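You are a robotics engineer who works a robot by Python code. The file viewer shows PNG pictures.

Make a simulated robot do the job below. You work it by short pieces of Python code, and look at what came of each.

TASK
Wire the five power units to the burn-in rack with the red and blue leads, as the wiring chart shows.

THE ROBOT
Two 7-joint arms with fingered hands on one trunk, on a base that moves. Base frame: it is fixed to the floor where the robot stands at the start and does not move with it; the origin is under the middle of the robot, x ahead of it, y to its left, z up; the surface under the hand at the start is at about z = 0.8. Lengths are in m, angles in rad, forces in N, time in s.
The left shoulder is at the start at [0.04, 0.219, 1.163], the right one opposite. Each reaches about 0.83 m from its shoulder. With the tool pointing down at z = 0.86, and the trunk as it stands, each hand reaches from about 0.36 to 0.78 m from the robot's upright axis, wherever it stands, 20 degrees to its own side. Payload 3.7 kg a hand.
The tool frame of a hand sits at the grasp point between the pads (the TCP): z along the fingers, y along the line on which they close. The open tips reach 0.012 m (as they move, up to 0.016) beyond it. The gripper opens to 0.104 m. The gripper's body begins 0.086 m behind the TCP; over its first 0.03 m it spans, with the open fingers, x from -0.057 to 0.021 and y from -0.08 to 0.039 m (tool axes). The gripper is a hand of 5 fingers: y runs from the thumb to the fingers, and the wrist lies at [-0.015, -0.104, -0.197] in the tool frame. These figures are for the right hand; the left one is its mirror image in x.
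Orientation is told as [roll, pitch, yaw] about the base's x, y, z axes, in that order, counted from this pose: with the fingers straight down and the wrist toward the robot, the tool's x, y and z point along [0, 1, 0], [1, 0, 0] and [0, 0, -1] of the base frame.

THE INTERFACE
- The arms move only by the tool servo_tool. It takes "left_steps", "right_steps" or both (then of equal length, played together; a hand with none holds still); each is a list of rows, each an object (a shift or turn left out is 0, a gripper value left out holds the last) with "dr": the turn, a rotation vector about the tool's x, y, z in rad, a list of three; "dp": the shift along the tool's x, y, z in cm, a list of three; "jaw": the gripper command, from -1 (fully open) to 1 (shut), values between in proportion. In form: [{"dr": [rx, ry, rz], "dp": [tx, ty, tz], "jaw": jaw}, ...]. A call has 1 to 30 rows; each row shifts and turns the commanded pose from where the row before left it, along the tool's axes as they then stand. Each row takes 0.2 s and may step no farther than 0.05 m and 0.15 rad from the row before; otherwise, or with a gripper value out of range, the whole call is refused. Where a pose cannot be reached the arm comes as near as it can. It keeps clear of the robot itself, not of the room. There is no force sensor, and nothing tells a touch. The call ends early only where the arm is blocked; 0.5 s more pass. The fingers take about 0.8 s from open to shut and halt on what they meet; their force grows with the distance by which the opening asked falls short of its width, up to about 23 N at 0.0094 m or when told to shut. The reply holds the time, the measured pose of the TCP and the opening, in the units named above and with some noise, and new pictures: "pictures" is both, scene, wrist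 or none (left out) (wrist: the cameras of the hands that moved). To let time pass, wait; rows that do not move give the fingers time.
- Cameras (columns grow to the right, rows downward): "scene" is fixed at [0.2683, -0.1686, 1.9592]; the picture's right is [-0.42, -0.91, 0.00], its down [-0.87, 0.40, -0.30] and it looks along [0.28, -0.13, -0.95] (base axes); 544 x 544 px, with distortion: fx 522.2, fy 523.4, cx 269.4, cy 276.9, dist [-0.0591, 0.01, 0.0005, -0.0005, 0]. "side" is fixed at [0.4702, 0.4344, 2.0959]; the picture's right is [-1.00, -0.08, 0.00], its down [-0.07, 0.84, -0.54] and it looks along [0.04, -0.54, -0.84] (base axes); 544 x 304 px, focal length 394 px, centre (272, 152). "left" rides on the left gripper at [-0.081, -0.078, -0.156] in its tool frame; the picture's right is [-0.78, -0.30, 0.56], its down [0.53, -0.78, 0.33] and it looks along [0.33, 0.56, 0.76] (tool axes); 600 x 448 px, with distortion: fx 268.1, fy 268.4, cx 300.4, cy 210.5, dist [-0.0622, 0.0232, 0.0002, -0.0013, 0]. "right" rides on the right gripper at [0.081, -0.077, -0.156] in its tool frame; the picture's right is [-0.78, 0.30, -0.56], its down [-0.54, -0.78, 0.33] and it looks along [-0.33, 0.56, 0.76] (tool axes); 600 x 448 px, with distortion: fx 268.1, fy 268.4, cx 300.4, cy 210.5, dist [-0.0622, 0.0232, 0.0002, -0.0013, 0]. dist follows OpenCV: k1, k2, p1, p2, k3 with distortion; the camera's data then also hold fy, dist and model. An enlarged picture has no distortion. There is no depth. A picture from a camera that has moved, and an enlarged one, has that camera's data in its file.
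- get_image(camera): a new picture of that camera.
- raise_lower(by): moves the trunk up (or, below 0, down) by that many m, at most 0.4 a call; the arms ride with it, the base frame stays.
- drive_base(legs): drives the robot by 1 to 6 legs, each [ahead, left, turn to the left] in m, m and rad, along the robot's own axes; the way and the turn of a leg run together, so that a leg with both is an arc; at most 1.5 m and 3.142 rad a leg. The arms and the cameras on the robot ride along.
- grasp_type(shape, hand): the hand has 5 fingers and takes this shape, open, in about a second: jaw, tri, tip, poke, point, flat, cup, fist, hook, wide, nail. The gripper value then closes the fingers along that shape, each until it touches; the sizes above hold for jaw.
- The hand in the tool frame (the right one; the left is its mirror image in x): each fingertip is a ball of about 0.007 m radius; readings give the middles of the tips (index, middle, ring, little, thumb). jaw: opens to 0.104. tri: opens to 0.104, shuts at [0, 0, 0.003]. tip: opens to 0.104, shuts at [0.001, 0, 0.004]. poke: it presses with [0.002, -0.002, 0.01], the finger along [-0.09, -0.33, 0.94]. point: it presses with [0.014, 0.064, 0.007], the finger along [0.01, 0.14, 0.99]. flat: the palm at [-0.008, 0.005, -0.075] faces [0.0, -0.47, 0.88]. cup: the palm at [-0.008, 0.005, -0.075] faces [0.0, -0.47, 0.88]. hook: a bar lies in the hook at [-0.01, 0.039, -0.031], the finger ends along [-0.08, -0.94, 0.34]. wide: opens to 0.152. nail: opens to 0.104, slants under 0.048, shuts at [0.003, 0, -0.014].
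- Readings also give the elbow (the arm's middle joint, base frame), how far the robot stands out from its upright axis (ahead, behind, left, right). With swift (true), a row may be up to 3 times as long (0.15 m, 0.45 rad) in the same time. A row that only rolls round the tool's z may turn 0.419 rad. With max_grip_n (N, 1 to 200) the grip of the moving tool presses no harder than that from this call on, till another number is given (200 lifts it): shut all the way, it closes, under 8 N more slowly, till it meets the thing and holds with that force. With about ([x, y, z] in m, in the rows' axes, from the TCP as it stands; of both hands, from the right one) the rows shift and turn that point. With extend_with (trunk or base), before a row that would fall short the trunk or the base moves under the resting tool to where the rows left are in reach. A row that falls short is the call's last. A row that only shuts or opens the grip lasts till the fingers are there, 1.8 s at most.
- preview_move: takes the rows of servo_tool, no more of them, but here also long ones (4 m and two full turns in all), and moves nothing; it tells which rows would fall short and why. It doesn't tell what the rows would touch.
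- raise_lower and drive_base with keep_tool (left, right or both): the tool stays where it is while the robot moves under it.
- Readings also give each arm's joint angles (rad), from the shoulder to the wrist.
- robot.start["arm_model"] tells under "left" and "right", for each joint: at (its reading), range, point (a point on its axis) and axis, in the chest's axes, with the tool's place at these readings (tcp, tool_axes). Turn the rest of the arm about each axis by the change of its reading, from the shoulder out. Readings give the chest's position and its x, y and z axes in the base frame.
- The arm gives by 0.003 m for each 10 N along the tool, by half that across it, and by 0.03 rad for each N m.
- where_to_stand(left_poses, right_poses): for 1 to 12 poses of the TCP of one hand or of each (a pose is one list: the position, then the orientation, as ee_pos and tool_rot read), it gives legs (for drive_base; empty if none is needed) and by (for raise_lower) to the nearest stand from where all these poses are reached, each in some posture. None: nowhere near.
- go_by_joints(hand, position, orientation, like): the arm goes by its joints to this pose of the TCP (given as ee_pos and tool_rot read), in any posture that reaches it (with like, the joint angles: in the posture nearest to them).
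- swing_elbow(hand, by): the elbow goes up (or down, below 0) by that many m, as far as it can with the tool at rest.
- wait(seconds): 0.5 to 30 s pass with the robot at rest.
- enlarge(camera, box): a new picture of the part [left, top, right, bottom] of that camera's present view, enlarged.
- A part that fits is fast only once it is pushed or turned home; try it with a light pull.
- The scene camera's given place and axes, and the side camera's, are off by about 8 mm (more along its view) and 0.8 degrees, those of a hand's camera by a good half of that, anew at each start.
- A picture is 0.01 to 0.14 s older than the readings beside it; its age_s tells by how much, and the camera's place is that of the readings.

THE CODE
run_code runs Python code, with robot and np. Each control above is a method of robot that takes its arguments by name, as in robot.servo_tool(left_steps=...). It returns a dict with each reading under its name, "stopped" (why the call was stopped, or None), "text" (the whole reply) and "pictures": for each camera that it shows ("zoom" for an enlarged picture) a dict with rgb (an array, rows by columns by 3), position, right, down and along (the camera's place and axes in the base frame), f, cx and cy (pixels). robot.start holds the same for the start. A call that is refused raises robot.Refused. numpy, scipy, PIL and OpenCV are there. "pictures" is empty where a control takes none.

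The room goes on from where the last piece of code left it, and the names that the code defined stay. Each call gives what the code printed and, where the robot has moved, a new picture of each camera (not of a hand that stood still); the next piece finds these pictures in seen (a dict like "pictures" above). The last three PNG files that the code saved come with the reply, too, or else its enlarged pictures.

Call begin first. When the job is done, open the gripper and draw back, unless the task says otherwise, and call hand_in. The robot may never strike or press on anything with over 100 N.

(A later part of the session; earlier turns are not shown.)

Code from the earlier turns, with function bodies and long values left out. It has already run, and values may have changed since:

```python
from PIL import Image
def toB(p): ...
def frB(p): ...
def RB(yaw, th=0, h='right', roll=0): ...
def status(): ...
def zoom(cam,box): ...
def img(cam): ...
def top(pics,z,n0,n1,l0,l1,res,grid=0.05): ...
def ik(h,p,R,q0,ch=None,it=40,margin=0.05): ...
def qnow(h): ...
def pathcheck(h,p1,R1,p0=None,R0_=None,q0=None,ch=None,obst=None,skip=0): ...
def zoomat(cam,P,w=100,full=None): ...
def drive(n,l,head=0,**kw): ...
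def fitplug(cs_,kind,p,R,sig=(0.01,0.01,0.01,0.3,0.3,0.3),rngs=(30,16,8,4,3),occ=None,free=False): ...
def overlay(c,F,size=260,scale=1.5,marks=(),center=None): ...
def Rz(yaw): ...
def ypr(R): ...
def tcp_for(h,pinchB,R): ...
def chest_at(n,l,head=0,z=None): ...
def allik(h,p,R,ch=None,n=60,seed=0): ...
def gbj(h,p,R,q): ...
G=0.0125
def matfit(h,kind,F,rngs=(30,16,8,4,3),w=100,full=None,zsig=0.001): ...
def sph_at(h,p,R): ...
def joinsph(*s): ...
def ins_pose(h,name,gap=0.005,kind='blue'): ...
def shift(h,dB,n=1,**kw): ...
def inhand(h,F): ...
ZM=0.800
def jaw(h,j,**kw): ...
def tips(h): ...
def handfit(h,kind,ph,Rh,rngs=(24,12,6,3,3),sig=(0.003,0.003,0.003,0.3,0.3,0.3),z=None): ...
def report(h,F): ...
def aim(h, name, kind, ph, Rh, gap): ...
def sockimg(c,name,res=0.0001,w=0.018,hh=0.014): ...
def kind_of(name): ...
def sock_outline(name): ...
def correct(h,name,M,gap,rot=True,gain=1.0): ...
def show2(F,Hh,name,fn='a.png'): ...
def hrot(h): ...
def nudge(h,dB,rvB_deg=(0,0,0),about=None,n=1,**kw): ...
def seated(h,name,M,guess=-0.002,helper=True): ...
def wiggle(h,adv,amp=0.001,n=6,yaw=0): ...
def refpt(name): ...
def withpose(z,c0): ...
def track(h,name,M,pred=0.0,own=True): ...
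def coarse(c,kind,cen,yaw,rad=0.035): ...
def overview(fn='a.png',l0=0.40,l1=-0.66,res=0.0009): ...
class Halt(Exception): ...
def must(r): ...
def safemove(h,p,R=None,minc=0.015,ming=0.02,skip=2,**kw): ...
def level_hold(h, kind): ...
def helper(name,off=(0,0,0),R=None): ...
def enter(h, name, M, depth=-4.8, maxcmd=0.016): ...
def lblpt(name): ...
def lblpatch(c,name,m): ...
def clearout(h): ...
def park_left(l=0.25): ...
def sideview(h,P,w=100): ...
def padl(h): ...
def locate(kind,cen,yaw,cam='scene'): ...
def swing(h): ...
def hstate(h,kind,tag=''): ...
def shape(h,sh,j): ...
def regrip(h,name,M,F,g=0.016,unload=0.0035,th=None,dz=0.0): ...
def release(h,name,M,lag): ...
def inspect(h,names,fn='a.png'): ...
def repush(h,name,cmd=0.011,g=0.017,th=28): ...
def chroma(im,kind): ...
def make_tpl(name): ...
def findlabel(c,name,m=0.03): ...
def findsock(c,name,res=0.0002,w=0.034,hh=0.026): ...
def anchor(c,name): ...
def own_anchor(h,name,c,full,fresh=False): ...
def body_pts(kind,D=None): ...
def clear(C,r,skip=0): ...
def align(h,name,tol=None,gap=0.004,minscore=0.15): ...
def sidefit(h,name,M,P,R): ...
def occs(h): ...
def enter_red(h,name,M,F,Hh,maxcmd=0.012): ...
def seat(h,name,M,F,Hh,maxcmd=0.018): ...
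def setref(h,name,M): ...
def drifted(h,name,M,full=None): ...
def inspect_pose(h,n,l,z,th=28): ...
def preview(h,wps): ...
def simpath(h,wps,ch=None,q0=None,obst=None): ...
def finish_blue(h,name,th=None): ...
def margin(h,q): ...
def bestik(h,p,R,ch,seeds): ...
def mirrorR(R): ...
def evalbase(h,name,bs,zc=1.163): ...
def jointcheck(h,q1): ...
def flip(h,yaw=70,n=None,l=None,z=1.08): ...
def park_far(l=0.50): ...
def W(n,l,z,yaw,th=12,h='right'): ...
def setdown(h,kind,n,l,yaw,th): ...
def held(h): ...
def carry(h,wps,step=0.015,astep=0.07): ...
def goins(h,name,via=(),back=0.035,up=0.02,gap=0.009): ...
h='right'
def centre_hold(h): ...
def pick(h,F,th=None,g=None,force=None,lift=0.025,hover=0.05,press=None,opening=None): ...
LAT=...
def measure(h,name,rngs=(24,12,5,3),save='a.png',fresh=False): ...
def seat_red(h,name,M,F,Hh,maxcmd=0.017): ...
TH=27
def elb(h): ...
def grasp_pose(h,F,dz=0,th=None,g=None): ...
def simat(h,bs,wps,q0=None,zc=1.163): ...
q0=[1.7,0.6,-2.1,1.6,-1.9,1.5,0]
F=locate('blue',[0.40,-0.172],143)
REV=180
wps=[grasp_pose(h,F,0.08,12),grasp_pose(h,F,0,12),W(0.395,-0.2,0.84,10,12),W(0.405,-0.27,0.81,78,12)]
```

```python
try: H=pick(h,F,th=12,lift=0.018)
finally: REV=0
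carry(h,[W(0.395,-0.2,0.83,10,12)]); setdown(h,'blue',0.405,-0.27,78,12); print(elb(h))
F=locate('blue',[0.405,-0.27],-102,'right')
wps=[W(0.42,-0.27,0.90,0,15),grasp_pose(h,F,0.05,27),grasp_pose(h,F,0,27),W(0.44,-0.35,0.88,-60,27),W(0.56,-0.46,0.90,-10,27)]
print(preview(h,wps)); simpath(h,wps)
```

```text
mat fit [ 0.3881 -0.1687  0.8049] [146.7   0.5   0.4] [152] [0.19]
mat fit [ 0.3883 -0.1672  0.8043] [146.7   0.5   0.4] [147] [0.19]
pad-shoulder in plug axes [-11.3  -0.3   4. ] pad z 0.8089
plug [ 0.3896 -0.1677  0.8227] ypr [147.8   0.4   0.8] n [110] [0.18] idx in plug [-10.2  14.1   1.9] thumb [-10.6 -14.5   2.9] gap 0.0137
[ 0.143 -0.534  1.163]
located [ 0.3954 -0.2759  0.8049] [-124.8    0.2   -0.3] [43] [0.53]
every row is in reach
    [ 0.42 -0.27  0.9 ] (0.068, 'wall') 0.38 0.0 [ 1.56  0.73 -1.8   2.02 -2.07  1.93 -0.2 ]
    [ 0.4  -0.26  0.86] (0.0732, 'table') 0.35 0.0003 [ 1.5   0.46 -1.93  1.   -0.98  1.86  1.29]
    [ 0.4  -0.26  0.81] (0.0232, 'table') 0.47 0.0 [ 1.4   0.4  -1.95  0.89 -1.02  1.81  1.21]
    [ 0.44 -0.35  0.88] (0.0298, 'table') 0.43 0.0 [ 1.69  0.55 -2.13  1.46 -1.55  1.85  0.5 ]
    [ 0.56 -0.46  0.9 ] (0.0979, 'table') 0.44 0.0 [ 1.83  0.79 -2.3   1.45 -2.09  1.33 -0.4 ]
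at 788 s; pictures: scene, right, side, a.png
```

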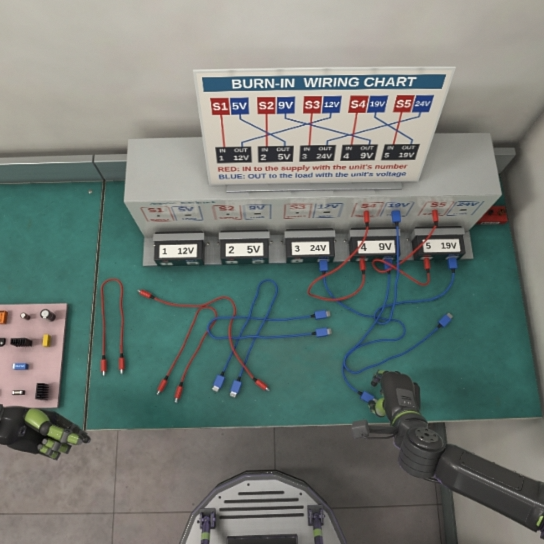

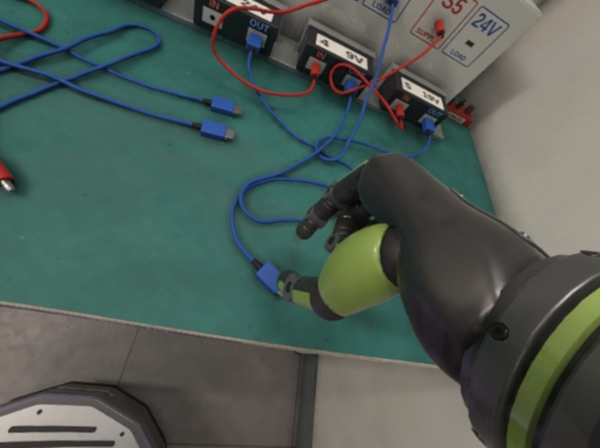

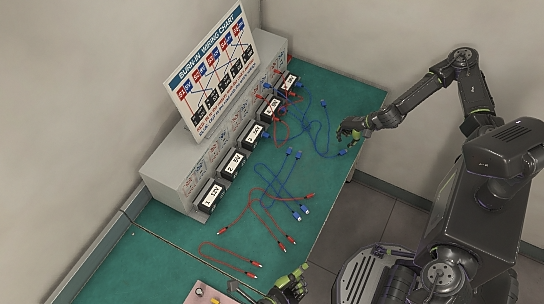

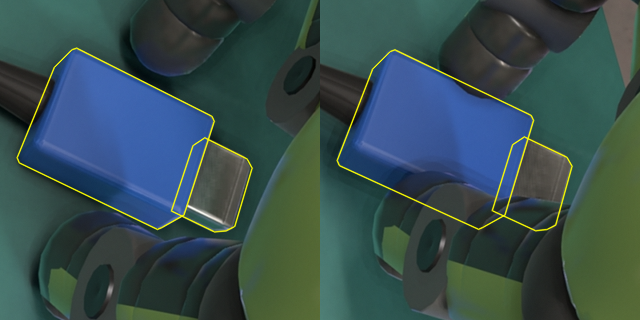

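```python
safemove(h,*W(0.42,-0.27,0.91,0,15),skip=0); safemove(h,*grasp_pose(h,F,0.06,27),skip=0)
F=matfit(h,'blue',F,rngs=(40,20,8,4,3))
H=pick(h,F,th=27); print(tips(h))
carry(h,[W(0.41,-0.31,0.85,-90,27),W(0.45,-0.37,0.88,-55,27),W(0.52,-0.44,0.90,-20,27)],step=0.02,astep=0.09); print(elb(h))
```

```text
mat fit [ 0.3954 -0.2798  0.8048] [-122.6    0.1   -0. ] [72] [0.12]
mat fit [ 0.3953 -0.2792  0.8058] [-122.9    0.7   -0.4] [127] [0.12]
mat fit [ 0.3962 -0.2791  0.8058] [-122.8    0.5   -0.4] [127] [0.11]
pad-shoulder in plug axes [-13.3  -0.8   3.5] pad z 0.8092
plug [ 0.395  -0.2801  0.8292] ypr [-123.     0.3   -2.8] n [110] [0.14] idx in plug [-14.1 -14.4   1.8] thumb [-15.1  13.8   4.7] gap 0.0167
gap 0.0167 idx [0.0013 0.0139 0.0044] th [ 0.0011 -0.0144  0.0027]
[ 0.244 -0.46   1.198]
at 807 s; pictures: scene, right, side, a.png
```

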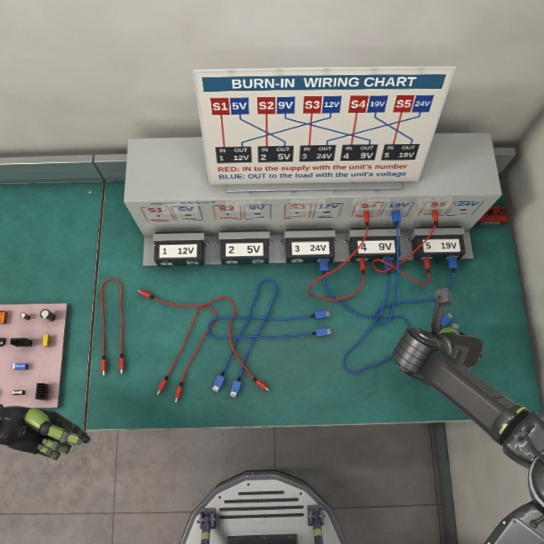

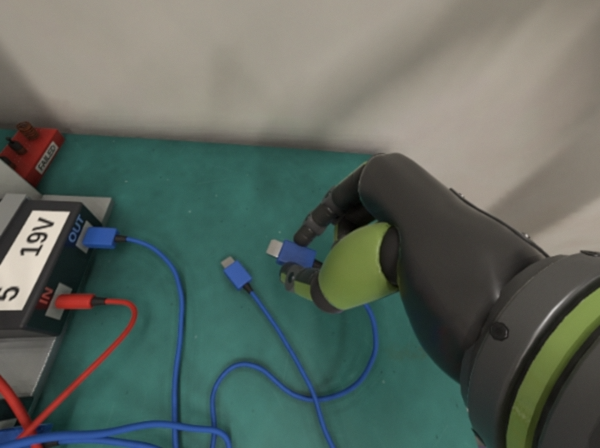

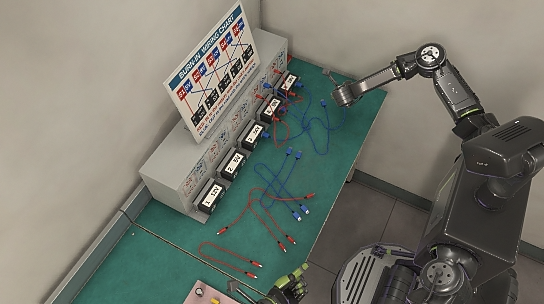

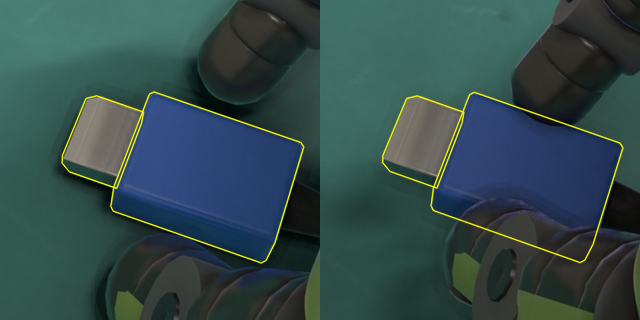

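```python
full=img(h); z=zoom(h,[160,260,410,447]); Image.fromarray(z['rgb']).save('a.png')
zs=[zoomat('scene',frB([0.52,-0.32,0.805]),w=130)]
Image.fromarray(top(zs,0.803,0.40,0.66,-0.18,-0.46,0.0004,0.05)).save('b.png')
Image.fromarray(zoomat('side',frB([0.52,-0.35,0.82]),w=100)['rgb']).save('c.png')
```

```text
at 807 s; pictures: a.png, b.png, c.png
```

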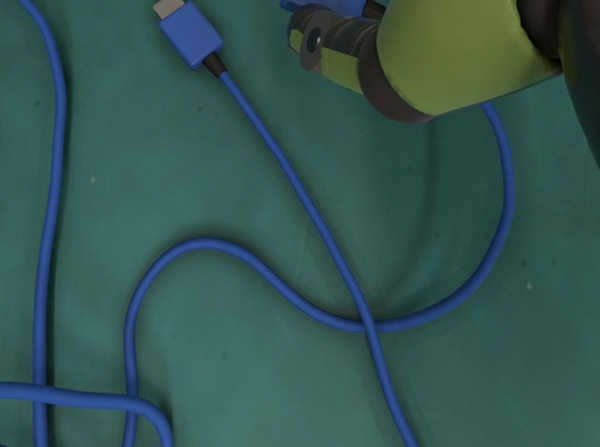

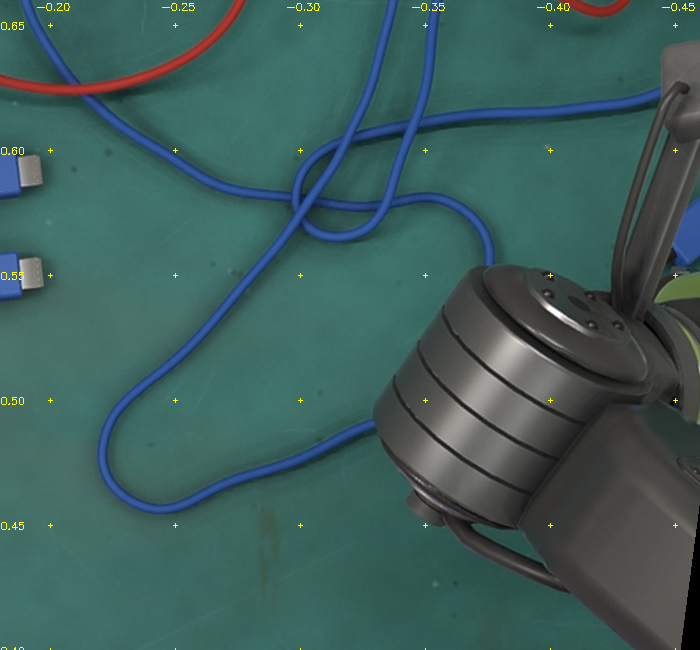

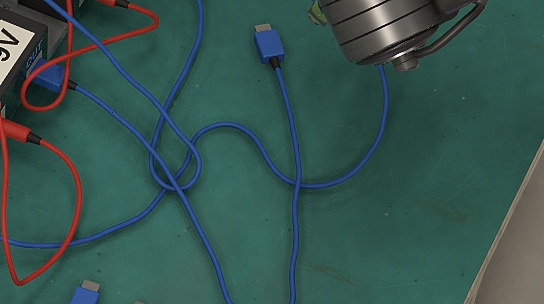

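```python
setdown(h,'blue',0.505,-0.52,-20,27); print(elb(h))
safemove(h,*W(0.53,-0.46,0.90,-45,27),skip=0)
F=locate('blue',[0.57,-0.458],-47,'right')
wps=[grasp_pose(h,F,0.05,27),grasp_pose(h,F,0,27),W(0.52,-0.42,0.87,-70,25),W(0.45,-0.33,0.87,-110,22),W(0.42,-0.27,0.81,-150,20)]
print(preview(h,wps)); simpath(h,wps)
```

```text
[ 0.2   -0.499  1.177]
located [ 0.5768 -0.4688  0.8048] [-50.3   0.4   0.6] [119] [0.11]
every row is in reach
    [ 0.57 -0.46  0.86] (0.0732, 'table') 0.49 0.0003 [ 1.48  0.42 -2.01  0.68 -1.88  1.67 -0.22]
    [ 0.57 -0.46  0.81] (0.0232, 'table') 0.48 0.0001 [ 1.36  0.33 -2.01  0.48 -1.88  1.57 -0.26]
    [ 0.52 -0.42  0.87] (0.0392, 'table') 0.49 0.0 [ 1.49  0.41 -1.92  0.71 -1.73  1.91  0.07]
    [ 0.45 -0.33  0.87] (0.0871, 'table') 0.49 0.0001 [ 1.55  0.41 -2.05  0.79 -1.07  1.94  0.8 ]
    [ 0.42 -0.27  0.81] (0.0284, 'table') 0.49 0.0 [ 1.42  0.56 -1.94  0.93 -0.81  1.59  1.4 ]
at 815 s; pictures: scene, right, side, 2213_zoom.png
```

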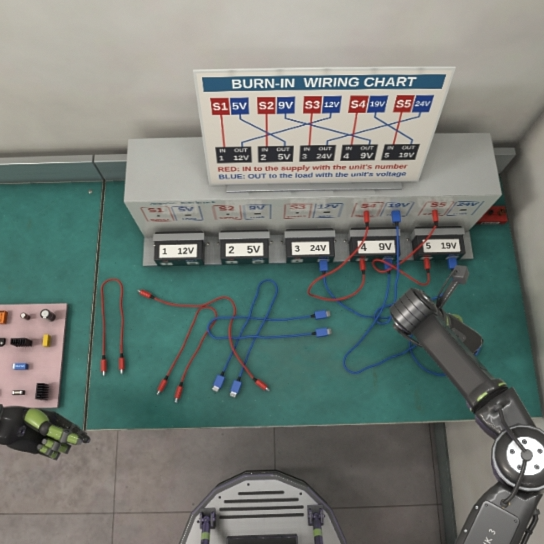

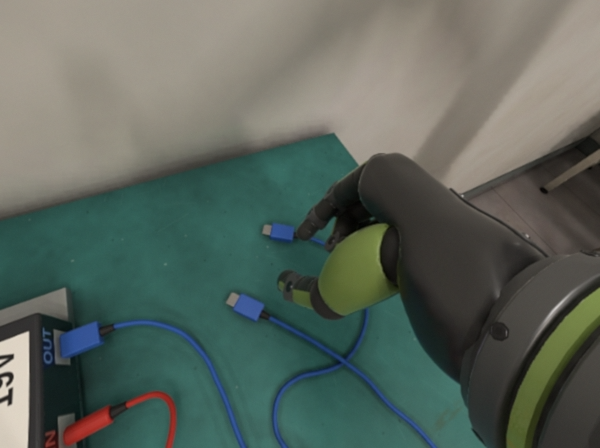

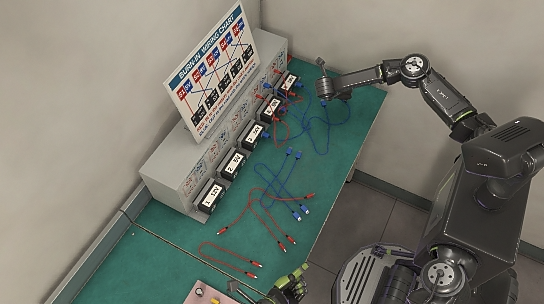

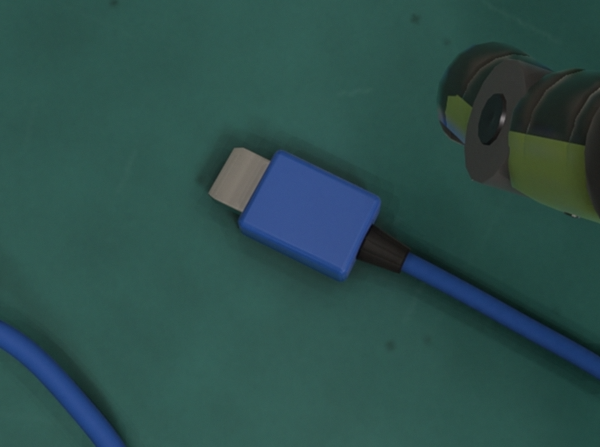

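```python
for y,th,nl in[(-180,20,(0.41,-0.2)),(-200,20,(0.41,-0.17)),(-220,15,(0.41,-0.15)),(-240,15,(0.42,-0.15))]:
    wps=[grasp_pose(h,F,0,22),W(0.52,-0.42,0.86,-70,22),W(0.45,-0.35,0.86,-110,22),W(0.41,-0.27,0.85,-160,20),W(*nl,0.81,y,th)]
    print(y,preview(h,wps)); 
simpath(h,wps)
```

```text
-180 every row is in reach
-200 every row is in reach
-220 every row is in reach
-240 right hand would fall short: row 9 (row 9: joint 3, 7 at its end (1 is at the shoulder); short by 0.015 m and 0.175 rad; another posture of the arm reaches the last pose; with extend_with the robot looks for a place from which the rows are in reach)
    [ 0.57 -0.46  0.81] (0.0256, 'table') 0.47 0.0001 [ 1.33  0.25 -1.99  0.25 -1.83  1.57 -0.46]
    [ 0.52 -0.42  0.86] (0.0387, 'table') 0.48 0.0 [ 1.47  0.4  -1.91  0.65 -1.71  1.89  0.01]
    [ 0.45 -0.35  0.86] (0.0778, 'table') 0.49 0.0 [ 1.52  0.43 -2.03  0.75 -1.12  1.94  0.75]
    [ 0.41 -0.27  0.85] (0.0684, 'table') 0.5 0.0 [ 1.49  0.71 -1.89  1.13 -0.79  1.52  1.61]
    [ 0.42 -0.15  0.81] (0.0296, 'table') 0.4 0.0348 [ 1.79  0.71 -2.52  1.77 -0.84  0.03  2.95]
at 815 s; pictures: scene, side
```

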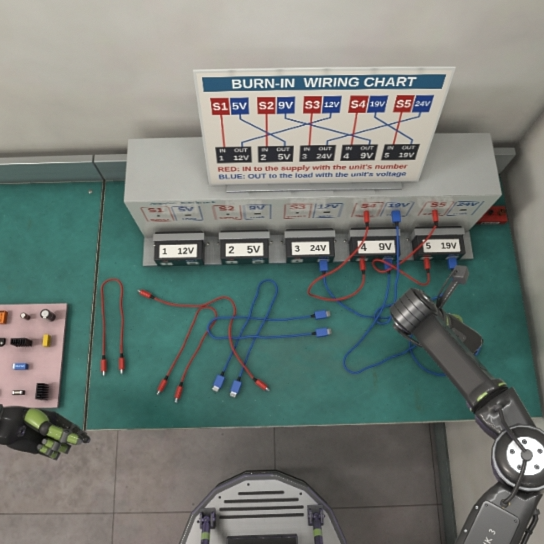

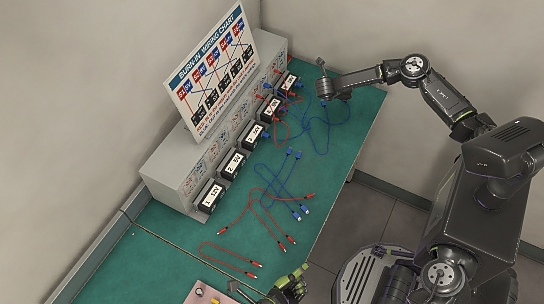

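```python
H=pick(h,F,th=27); print(tips(h))
carry(h,[W(0.52,-0.42,0.86,-72,27),W(0.45,-0.35,0.86,-112,27),W(0.41,-0.27,0.85,-160,27)],step=0.02,astep=0.09); print(elb(h))
setdown(h,'blue',0.405,-0.17,-200,27); status()
```

```text
mat fit [ 0.5778 -0.4697  0.806 ] [-50.5   0.6  -0.2] [127] [0.17]
mat fit [ 0.5772 -0.4689  0.8051] [-50.7   0.6  -0.6] [136] [0.15]
pad-shoulder in plug axes [-12.4   0.    3. ] pad z 0.8095
plug [ 0.5765 -0.4675  0.8288] ypr [-49.9   0.1  -2.1] n [92] [0.15] idx in plug [-11.9 -13.3   4.2] thumb [-12.1  14.8   6.1] gap 0.0136
gap 0.0136 idx [-0.0007  0.0125  0.0034] th [-0.0007 -0.0156  0.0022]
[ 0.277 -0.415  1.124]
left B [0.3254 0.2709 1.0382] z [-0.35 -0.92  0.18] x [-0.94  0.33 -0.12] gap 0.0075 tip elb [0.082 0.499 1.125] q [ 1.    1.36 -1.07  1.54  2.56 -1.66  1.31]
right B [ 0.4076 -0.1725  0.8736] z [-0.42  0.16 -0.89] x [-0.84  0.31  0.45] gap 0.0288 tip elb [ 0.236 -0.469  1.137] q [ 1.48  0.83 -1.82  1.5  -0.78  1.    2.39]
base B [-0.0296 -0.0242] head 0.2 chest z 1.1594 t 834.2
at 834 s; pictures: scene, right, side, a.png
```

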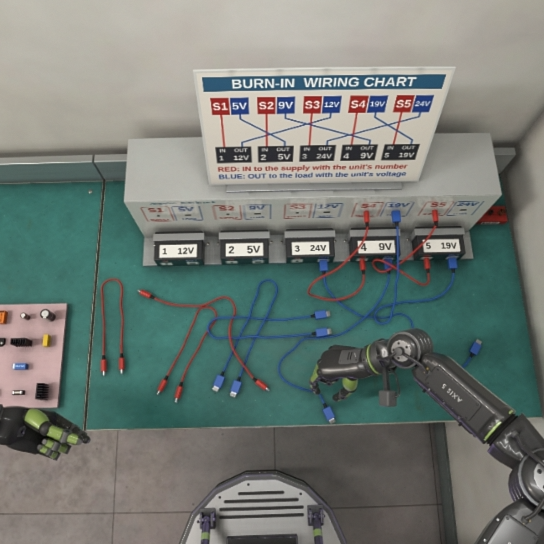

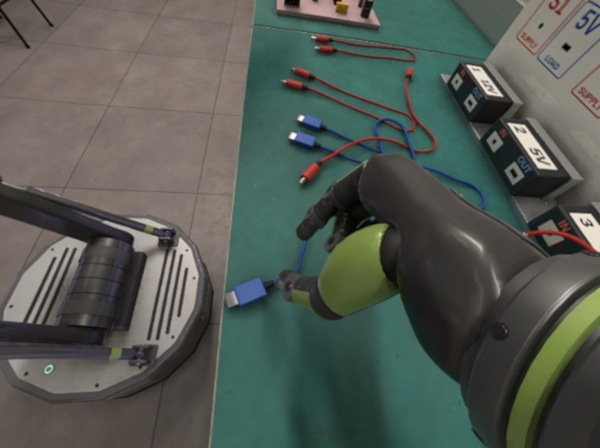

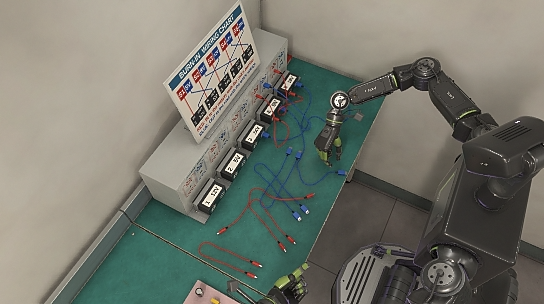

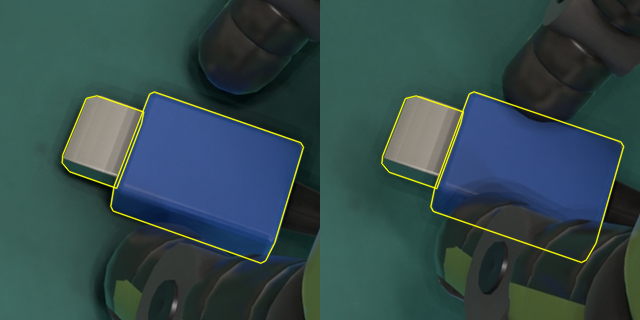

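```python
safemove(h,*W(0.42,-0.27,0.93,-130,22),skip=0); safemove(h,*W(0.42,-0.33,0.93,-40,15),skip=0); safemove(h,*W(0.42,-0.36,0.93,0,12),skip=0)
overview(l0=0.15,l1=-0.62,res=0.0007)
```

```text
at 841 s; pictures: scene, right, side, a.png
```

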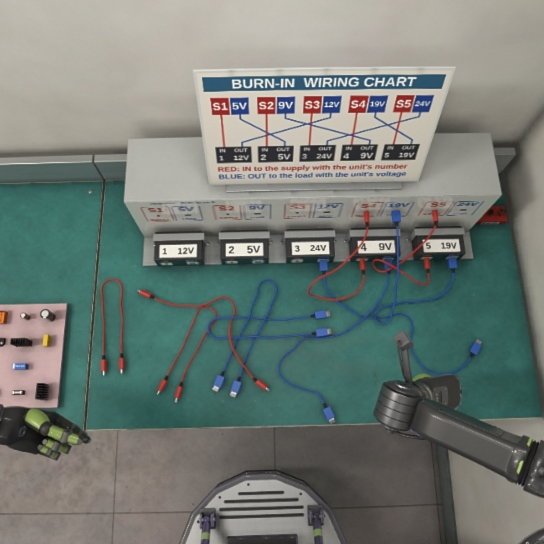

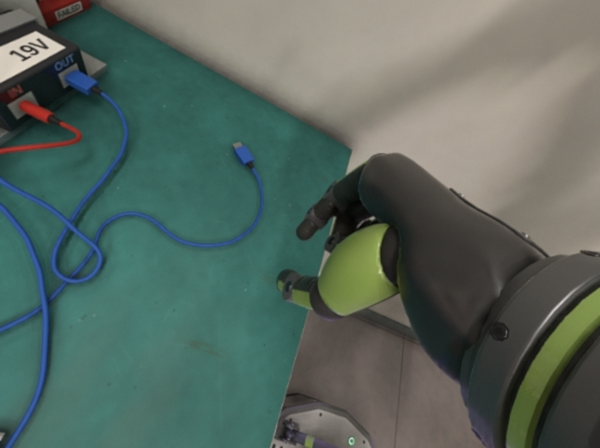

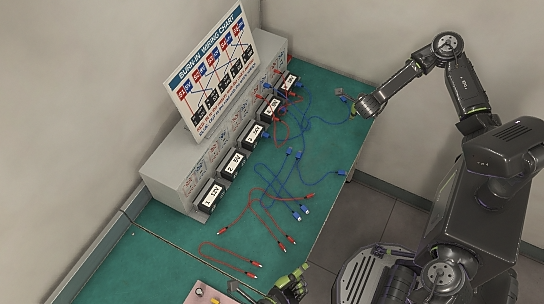

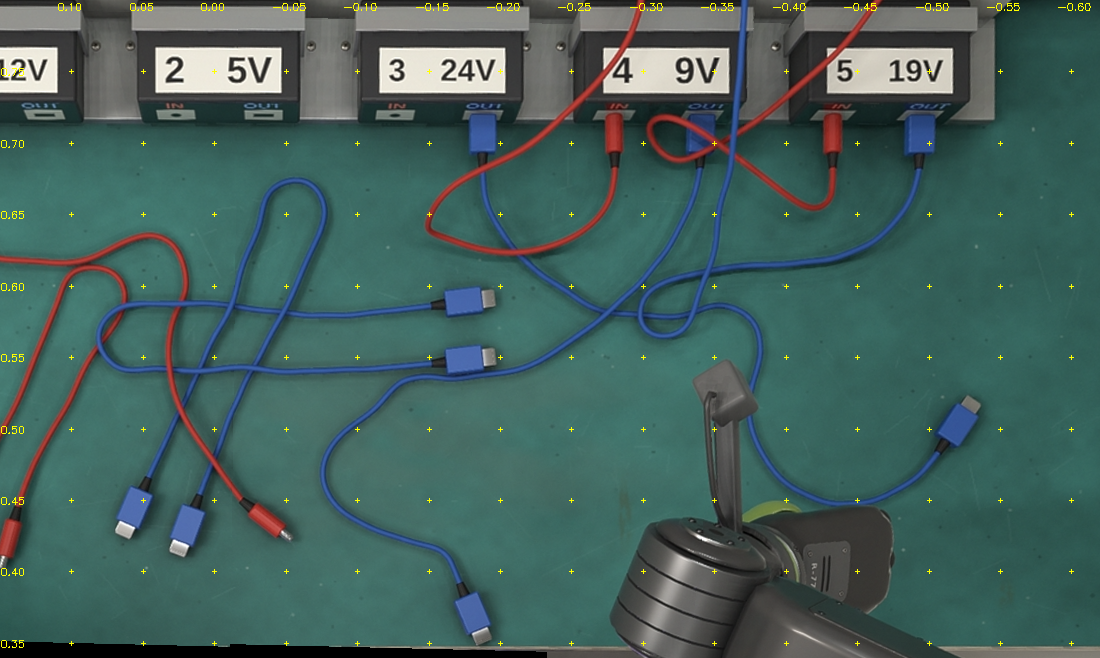

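```python
F=locate('blue',[0.37,-0.18],-158)
REV=180
try:
    safemove(h,*grasp_pose(h,F,0.07,12),skip=0); H=pick(h,F,th=12,lift=0.018)
finally: REV=0
carry(h,[W(0.39,-0.24,0.83,55,12)]); setdown(h,'blue',0.405,-0.305,75,12); print(elb(h))
safemove(h,*W(0.47,-0.46,0.92,-10,27),skip=0); overview(l0=0.15,l1=-0.62,res=0.0007)
```

```text
located [ 0.3594 -0.185   0.8048] [-157.4    0.1   -0.9] [70] [0.3]
mat fit [ 0.3609 -0.1863  0.805 ] [-157.     0.7   -0.8] [153] [0.1]
mat fit [ 0.3601 -0.1869  0.8039] [-157.6   -0.3    0.2] [80] [0.06]
pad-shoulder in plug axes [-12.7   3.4   3.5] pad z 0.8092
plug [ 0.3623 -0.1888  0.8208] ypr [-157.4    0.9   -1.9] n [109] [0.19] idx in plug [-11.4  13.4   5. ] thumb [-10.9 -15.7   5.3] gap 0.0172
[ 0.111 -0.548  1.158]
at 861 s; pictures: scene, right, side, a.png
```

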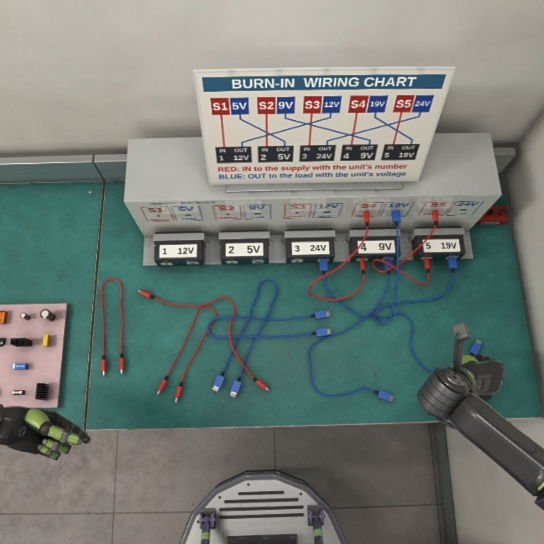

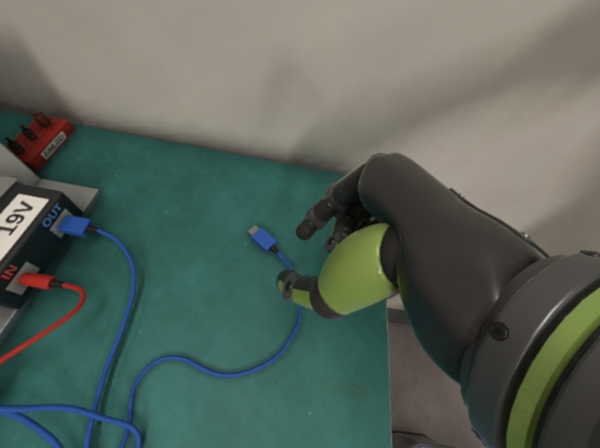

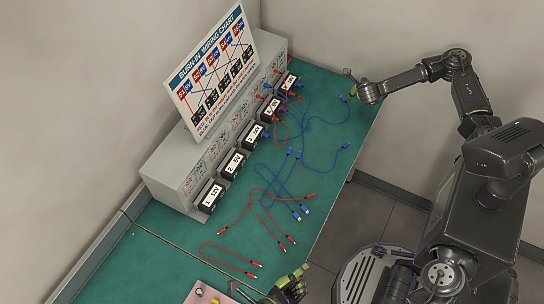

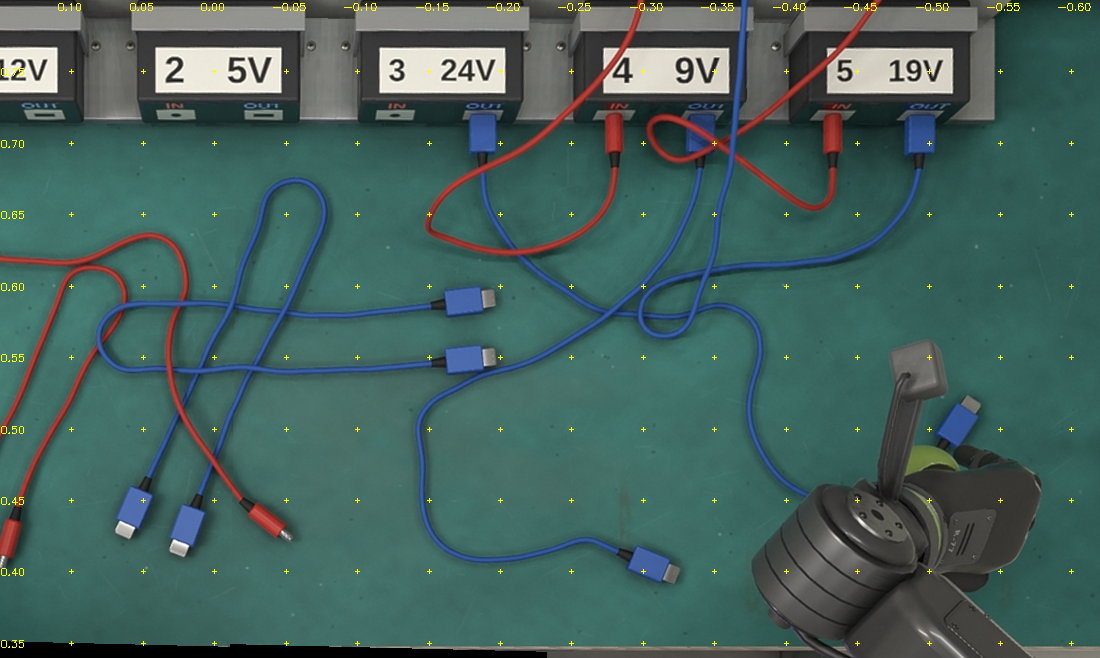

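```python
F=locate('blue',[0.505,-0.52],-35,'right')
H=pick(h,F,th=27); print(tips(h),elb(h))
carry(h,[W(0.53,-0.50,0.88,-15,27),W(0.56,-0.49,0.93,0,27)],step=0.02,astep=0.09); print(elb(h))
r=drive(0.15,-0.03,0,keep_tool='right'); status(); print(held(h),r['stopped'])
```

```text
located [ 0.5148 -0.5269  0.8047] [-33.9  -0.1  -0.3] [97] [0.15]
mat fit [ 0.5141 -0.5278  0.8055] [-34.2   0.6  -0.3] [124] [0.13]
mat fit [ 0.514  -0.5275  0.8051] [-34.2   0.5  -0.6] [131] [0.23]
pad-shoulder in plug axes [-13.8  -1.9   3.6] pad z 0.8088
plug [ 0.5146 -0.5285  0.8291] ypr [-35.3   0.9  -2.5] n [106] [0.2] idx in plug [-12.2 -13.7   3. ] thumb [-13.7  15.9   4.5] gap 0.0137
gap 0.0137 idx [0.0015 0.0134 0.0034] th [ 0.0008 -0.0163  0.003 ] [ 0.225 -0.478  1.121]
[ 0.191 -0.505  1.165]
left B [0.5038 0.2646 1.0373] z [-0.35 -0.92  0.18] x [-0.94  0.33 -0.12] gap 0.0075 tip elb [0.26  0.495 1.126] q [ 1.02  1.36 -1.09  1.54  2.57 -1.66  1.31]
right B [ 0.5546 -0.4901  0.9342] z [ 0.46 -0.   -0.89] x [0.89 0.01 0.46] gap 0.0136 tip elb [ 0.228 -0.567  1.158] q [ 1.65  1.52 -1.87  2.25 -2.47  1.58 -0.6 ]
base B [ 0.1495 -0.0305] head 0.2 chest z 1.1598 t 874.1
True None
at 874 s; pictures: scene, right, left, side, a.png
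```

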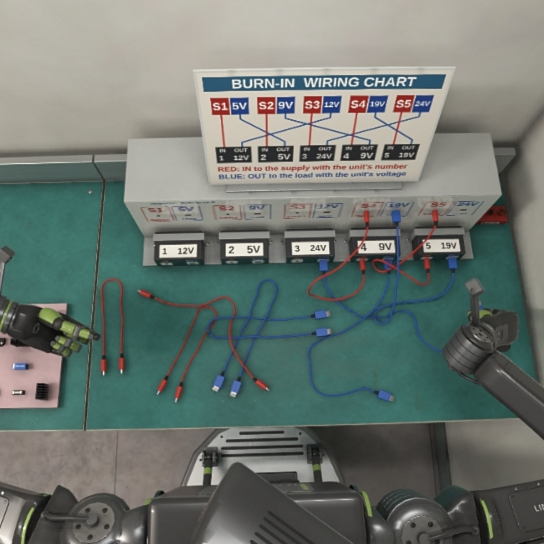

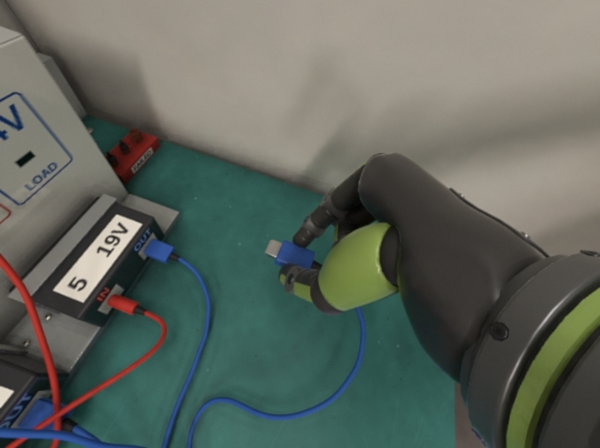

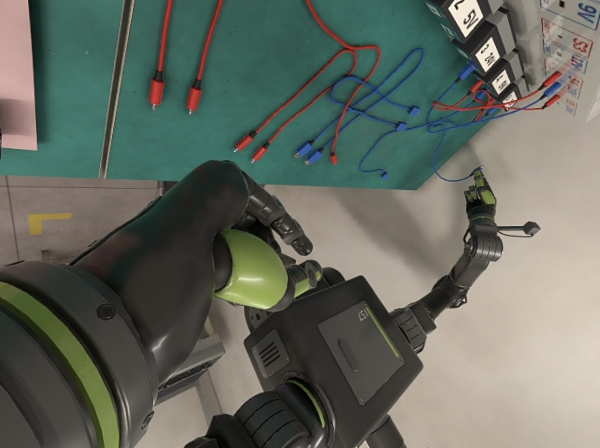

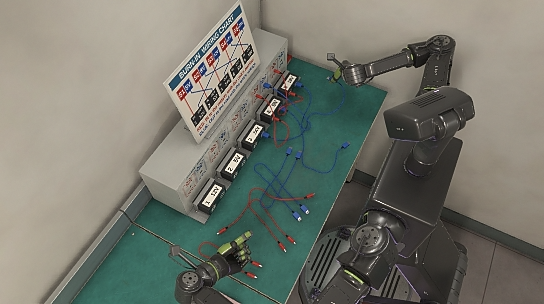

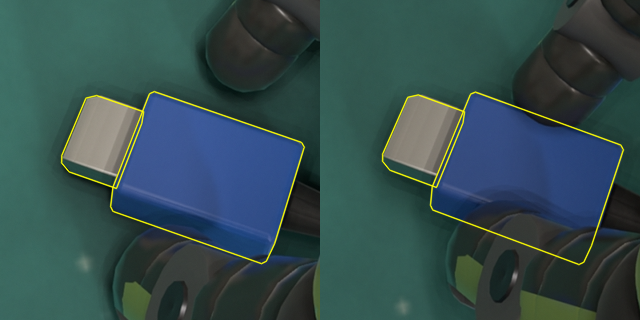

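```python
name='24V'
goins(h,name,via=[W(0.66,-0.49,0.935,0,27)],up=0.005,gap=0.013); print(elb(h))
helper(name,off=[-0.025,0,0])
M=align(h,name,gap=0.010)
```

```text
anchor score 0.63 [-0.7  0.5 -0.5]
plug [ 0.7624 -0.4862  0.9279] ypr [ 0.4 -3.3 -0.4] n [105] [0.18] idx in plug [-11.1 -16.4   5.5] thumb [-12.7  13.3   4.9] gap 0.0136
[ 0.375 -0.507  1.163]
24V  tip [-14.77   0.53  -0.37] ypr [ 0.4 -3.6  0.7] n [103, 60] [0.27, 0.36] shifts [ 0.1 -0.4  0.2] [-1.4 -0.3  0.3] [0.59, 0.48] ph [ 9.9 -1.8 13.4]
24V  tip [-10.12   0.03  -0.26] ypr [-0.4 -0.2  0.5] n [101, 35] [0.39, 0.98] shifts [-0.9  0.8 -0.5] [-1.5  0.4 -1.5] [0.4, 0.37] ph [10.9  0.  14.1]
at 884 s; pictures: scene, right, left, side, a.png
```

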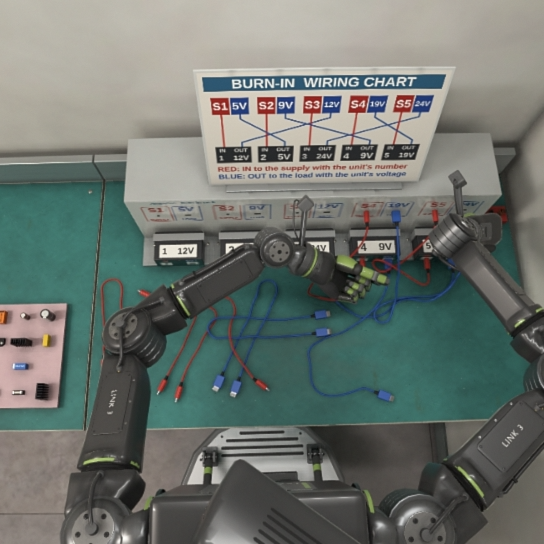

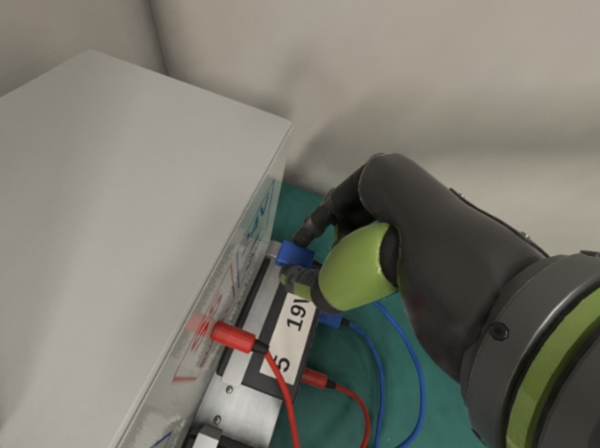

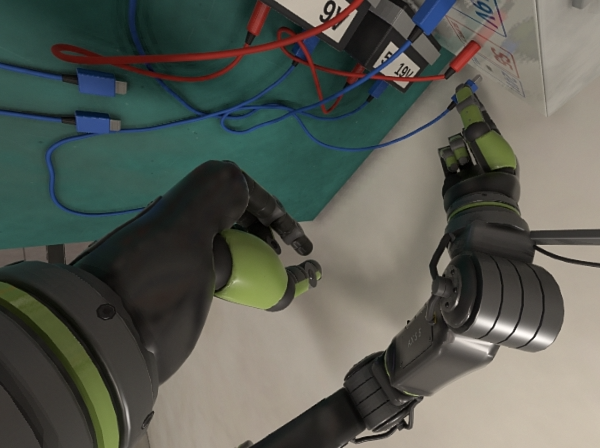

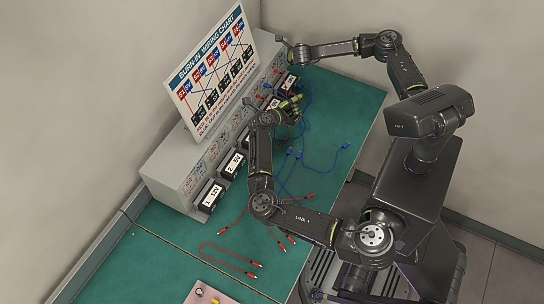

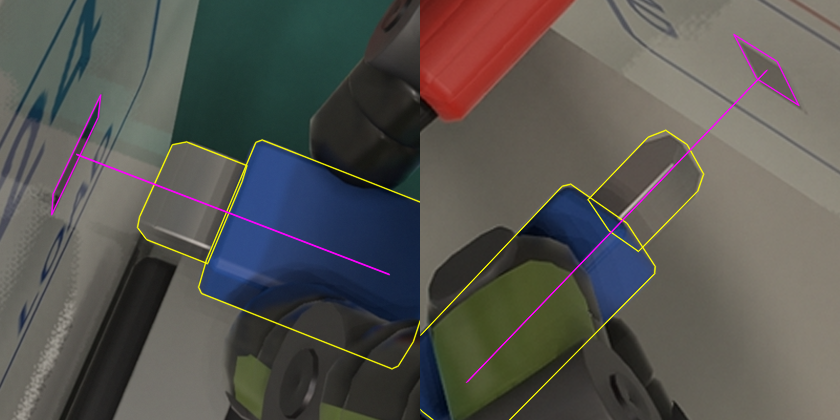

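```python
M=align(h,name,gap=0.005); import shutil; shutil.copy('a.png','b.png')
if M['n'][1]<40 or M['med'][1]>0.7: raise Halt('check side fit')
F,Hh=enter(h,name,M)
```

```text
24V  tip [-10.09   0.07  -0.2 ] ypr [-0.4 -0.4  0.7] n [107, 35] [0.43, 0.78] shifts [-0.9  0.8 -0.5] [-1.5  0.4 -1.5] [0.4, 0.37] ph [11.  0. 14.]
24V  tip [-6.12  0.49 -0.39] ypr [ 0.  -0.9  0.7] n [93, 58] [0.2, 0.26] shifts [ 0.6  0.4 -0.1] [-1.5  0.4 -1.6] [0.44, 0.33] ph [ 8.9 -0.5 12.9]
  sh [-9.3  0.5  0.9] pitch -3.0 [62] drift [0. 0. 0.] | own yaw -0.9 pad-sh [-13.2  -1.2   4.8] [112] | tcp [ 762.8 -489.7  935.6] gap 0.0136
  sh [-7.7  0.6  0.9] pitch -0.4 [59] drift [0. 0. 0.] | own yaw 0.1 pad-sh [-12.1   0.2   4.4] [94] | tcp [ 765.6 -487.9  937.2] gap 0.0153
  sh [-6.2  0.7  0.7] pitch 0.4 [57] drift [0. 0. 0.] | own yaw 2.4 pad-sh [-12.7  -1.4   4.3] [95] | tcp [ 766.8 -490.1  936.4] gap 0.0154
  sh [-5.3  0.8  0.9] pitch 1.3 [54] drift [0. 0. 0.] | own yaw 3.3 pad-sh [-11.9  -1.6   4. ] [103] | tcp [ 767.9 -488.7  936.6] gap 0.0153
  sh [-3.9  0.8  0.6] pitch 0.1 [52] drift [0. 0. 0.] | own yaw 3.4 pad-sh [-10.9  -1.    4.1] [84] | tcp [ 771.3 -489.   936.9] gap 0.0154
at 888 s; pictures: scene, right, side, b.png, a.png
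```

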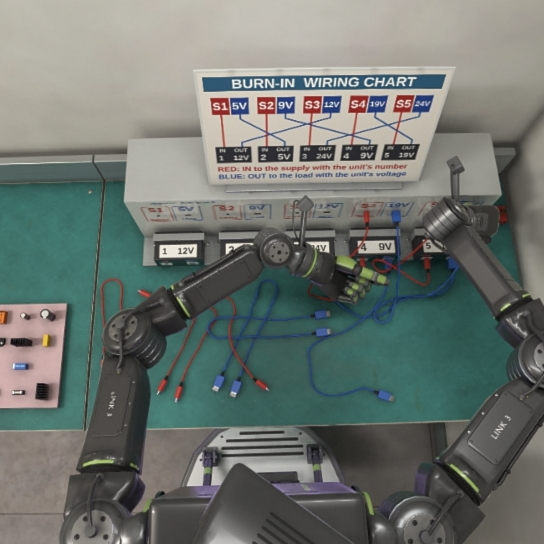

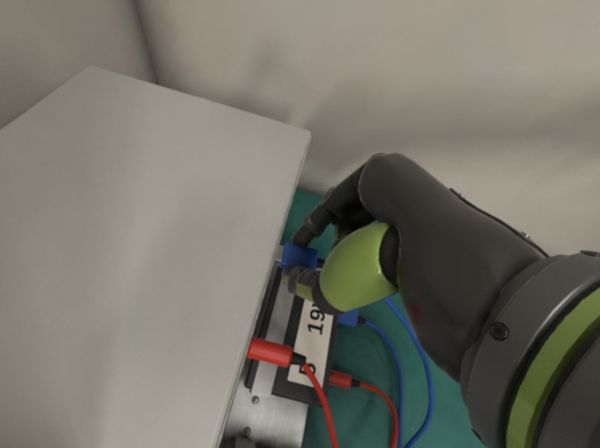

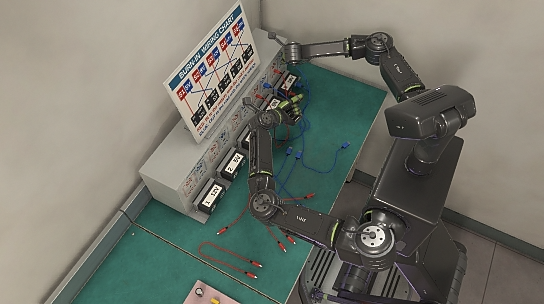

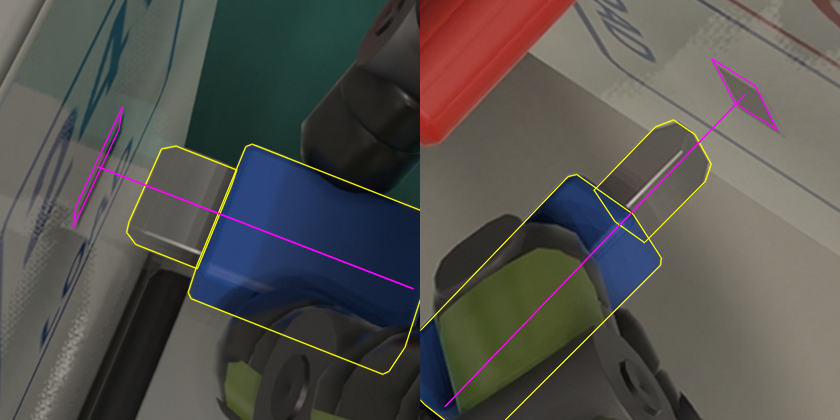

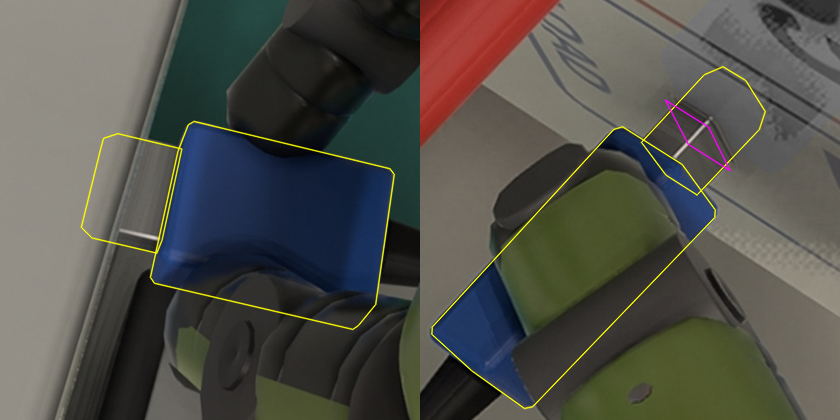

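```python
F,Hh=regrip(h,name,M,F,g=0.017,th=28,dz=0.002); print(tips(h)); F,Hh,lag=seat(h,name,M,F,Hh); print(tips(h))
if F['sh'][0]<-1.2: raise Halt('not seated')
release(h,name,M,lag); F,_=track(h,name,M,own=False); inspect(h,[name]); clearout(h); print(elb(h))
```

```text
sh [-4.4  0.8  0.7] pitch -1.4 [60] drift [0. 0. 0.] | own yaw 0.9 pad-sh [-17.2  -0.7   0.6] [189] | tcp [ 763.3 -487.9  931.8] gap 0.0308
  sh [-4.5  0.8  0.9] pitch -0.7 [66] drift [0. 0. 0.] | own yaw 0.3 pad-sh [-16.8  -0.7   0.5] [110] | tcp [ 763.4 -487.9  932.1] gap 0.0142
gap 0.0142 idx [0.0009 0.0121 0.0042] th [ 0.0001 -0.014   0.002 ]
  sh [-4.1  0.8  0.7] pitch -0.2 [60] drift [0. 0. 0.] | own yaw 2.8 pad-sh [-16.6  -1.4   0.4] [121] | tcp [ 764.9 -488.7  932.9] gap 0.0137
  sh [-4.   0.9  0.7] pitch -0.3 [60] drift [0. 0. 0.] | own yaw 3.6 pad-sh [-14.5   0.2   0.1] [112] | tcp [ 766.1 -488.   932.3] gap 0.0136
  sh [-3.8  0.9  0.6] pitch -0.1 [60] drift [0. 0. 0.] | own yaw 4.3 pad-sh [-16.   -0.1   0.3] [120] | tcp [ 765.  -488.4  933. ] gap 0.0132
  sh [-2.7  1.   0.8] pitch 0.1 [57] drift [0. 0. 0.] | own yaw 4.6 pad-sh [-13.7  -1.6   0. ] [121] | tcp [ 768.6 -488.7  933.2] gap 0.013
  sh [0.4 1.1 0.6] pitch -1.2 [67] drift [0. 0. 0.] | own yaw 0.2 pad-sh [-15.9   0.1   0.2] [119] | tcp [ 769.9 -486.4  933.2] gap 0.0129
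  sh [0.7 1.1 0.3] pitch -0.4 [55] drift [0. 0. 0.] | own yaw -0.3 pad-sh [-15.6   1.7  -0. ] [96] | tcp [ 771.3 -486.8  933.1] gap 0.013
cmd 0.014 lag 9.5
gap 0.0130 idx [0.0008 0.0126 0.0044] th [-0.002  -0.0136  0.0019]
  sh [-0.2  1.1  1.1] pitch -0.0 [58] drift [0. 0. 0.]  | tcp [ 766.7 -487.2  937.4] gap 0.0298
camera at [ 0.7766 -0.4074  1.1143]
[ 0.368 -0.508  1.19 ]
at 901 s; pictures: scene, right, side, b.png, a.png
```

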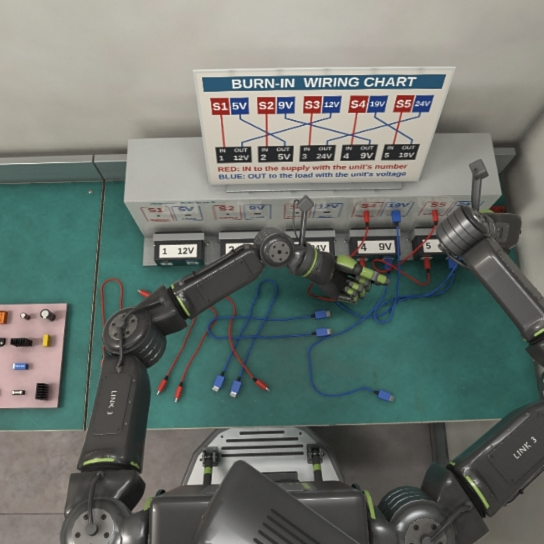

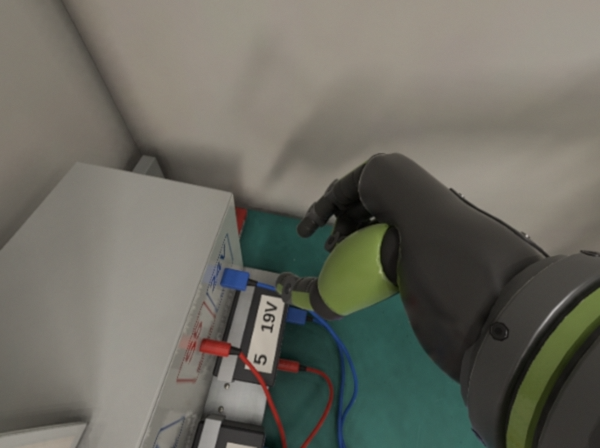

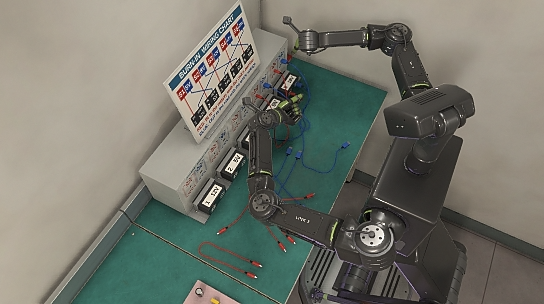

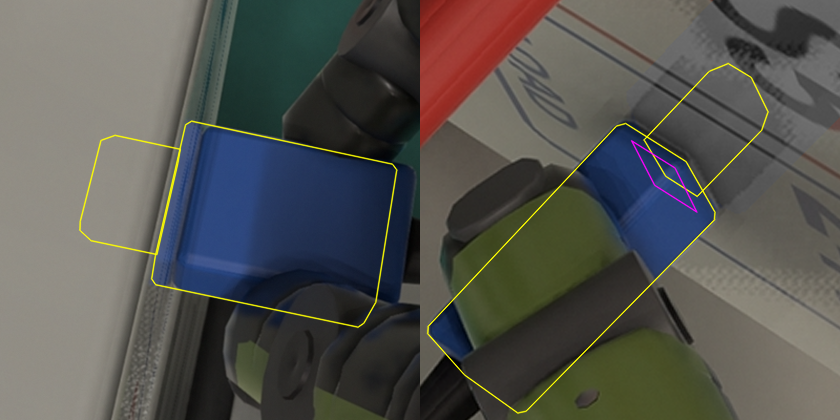

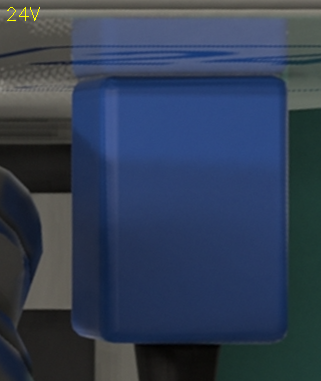

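```python
must(nudge('left',[-0.03,0.08,0.04],n=3)); park_far(0.5)
safemove(h,*W(0.62,-0.38,1.04,0,20),skip=0); print(elb(h))
overview('a.png')
zs=[zoomat('scene',frB([0.575,0.02,0.805]),w=100)]
Image.fromarray(top(zs,0.803,0.48,0.68,0.13,-0.09,0.0002,0.05)).save('b.png')
```

```text
[ 0.357 -0.514  1.214]
at 908 s; pictures: scene, right, left, side, a.png, b.png
```

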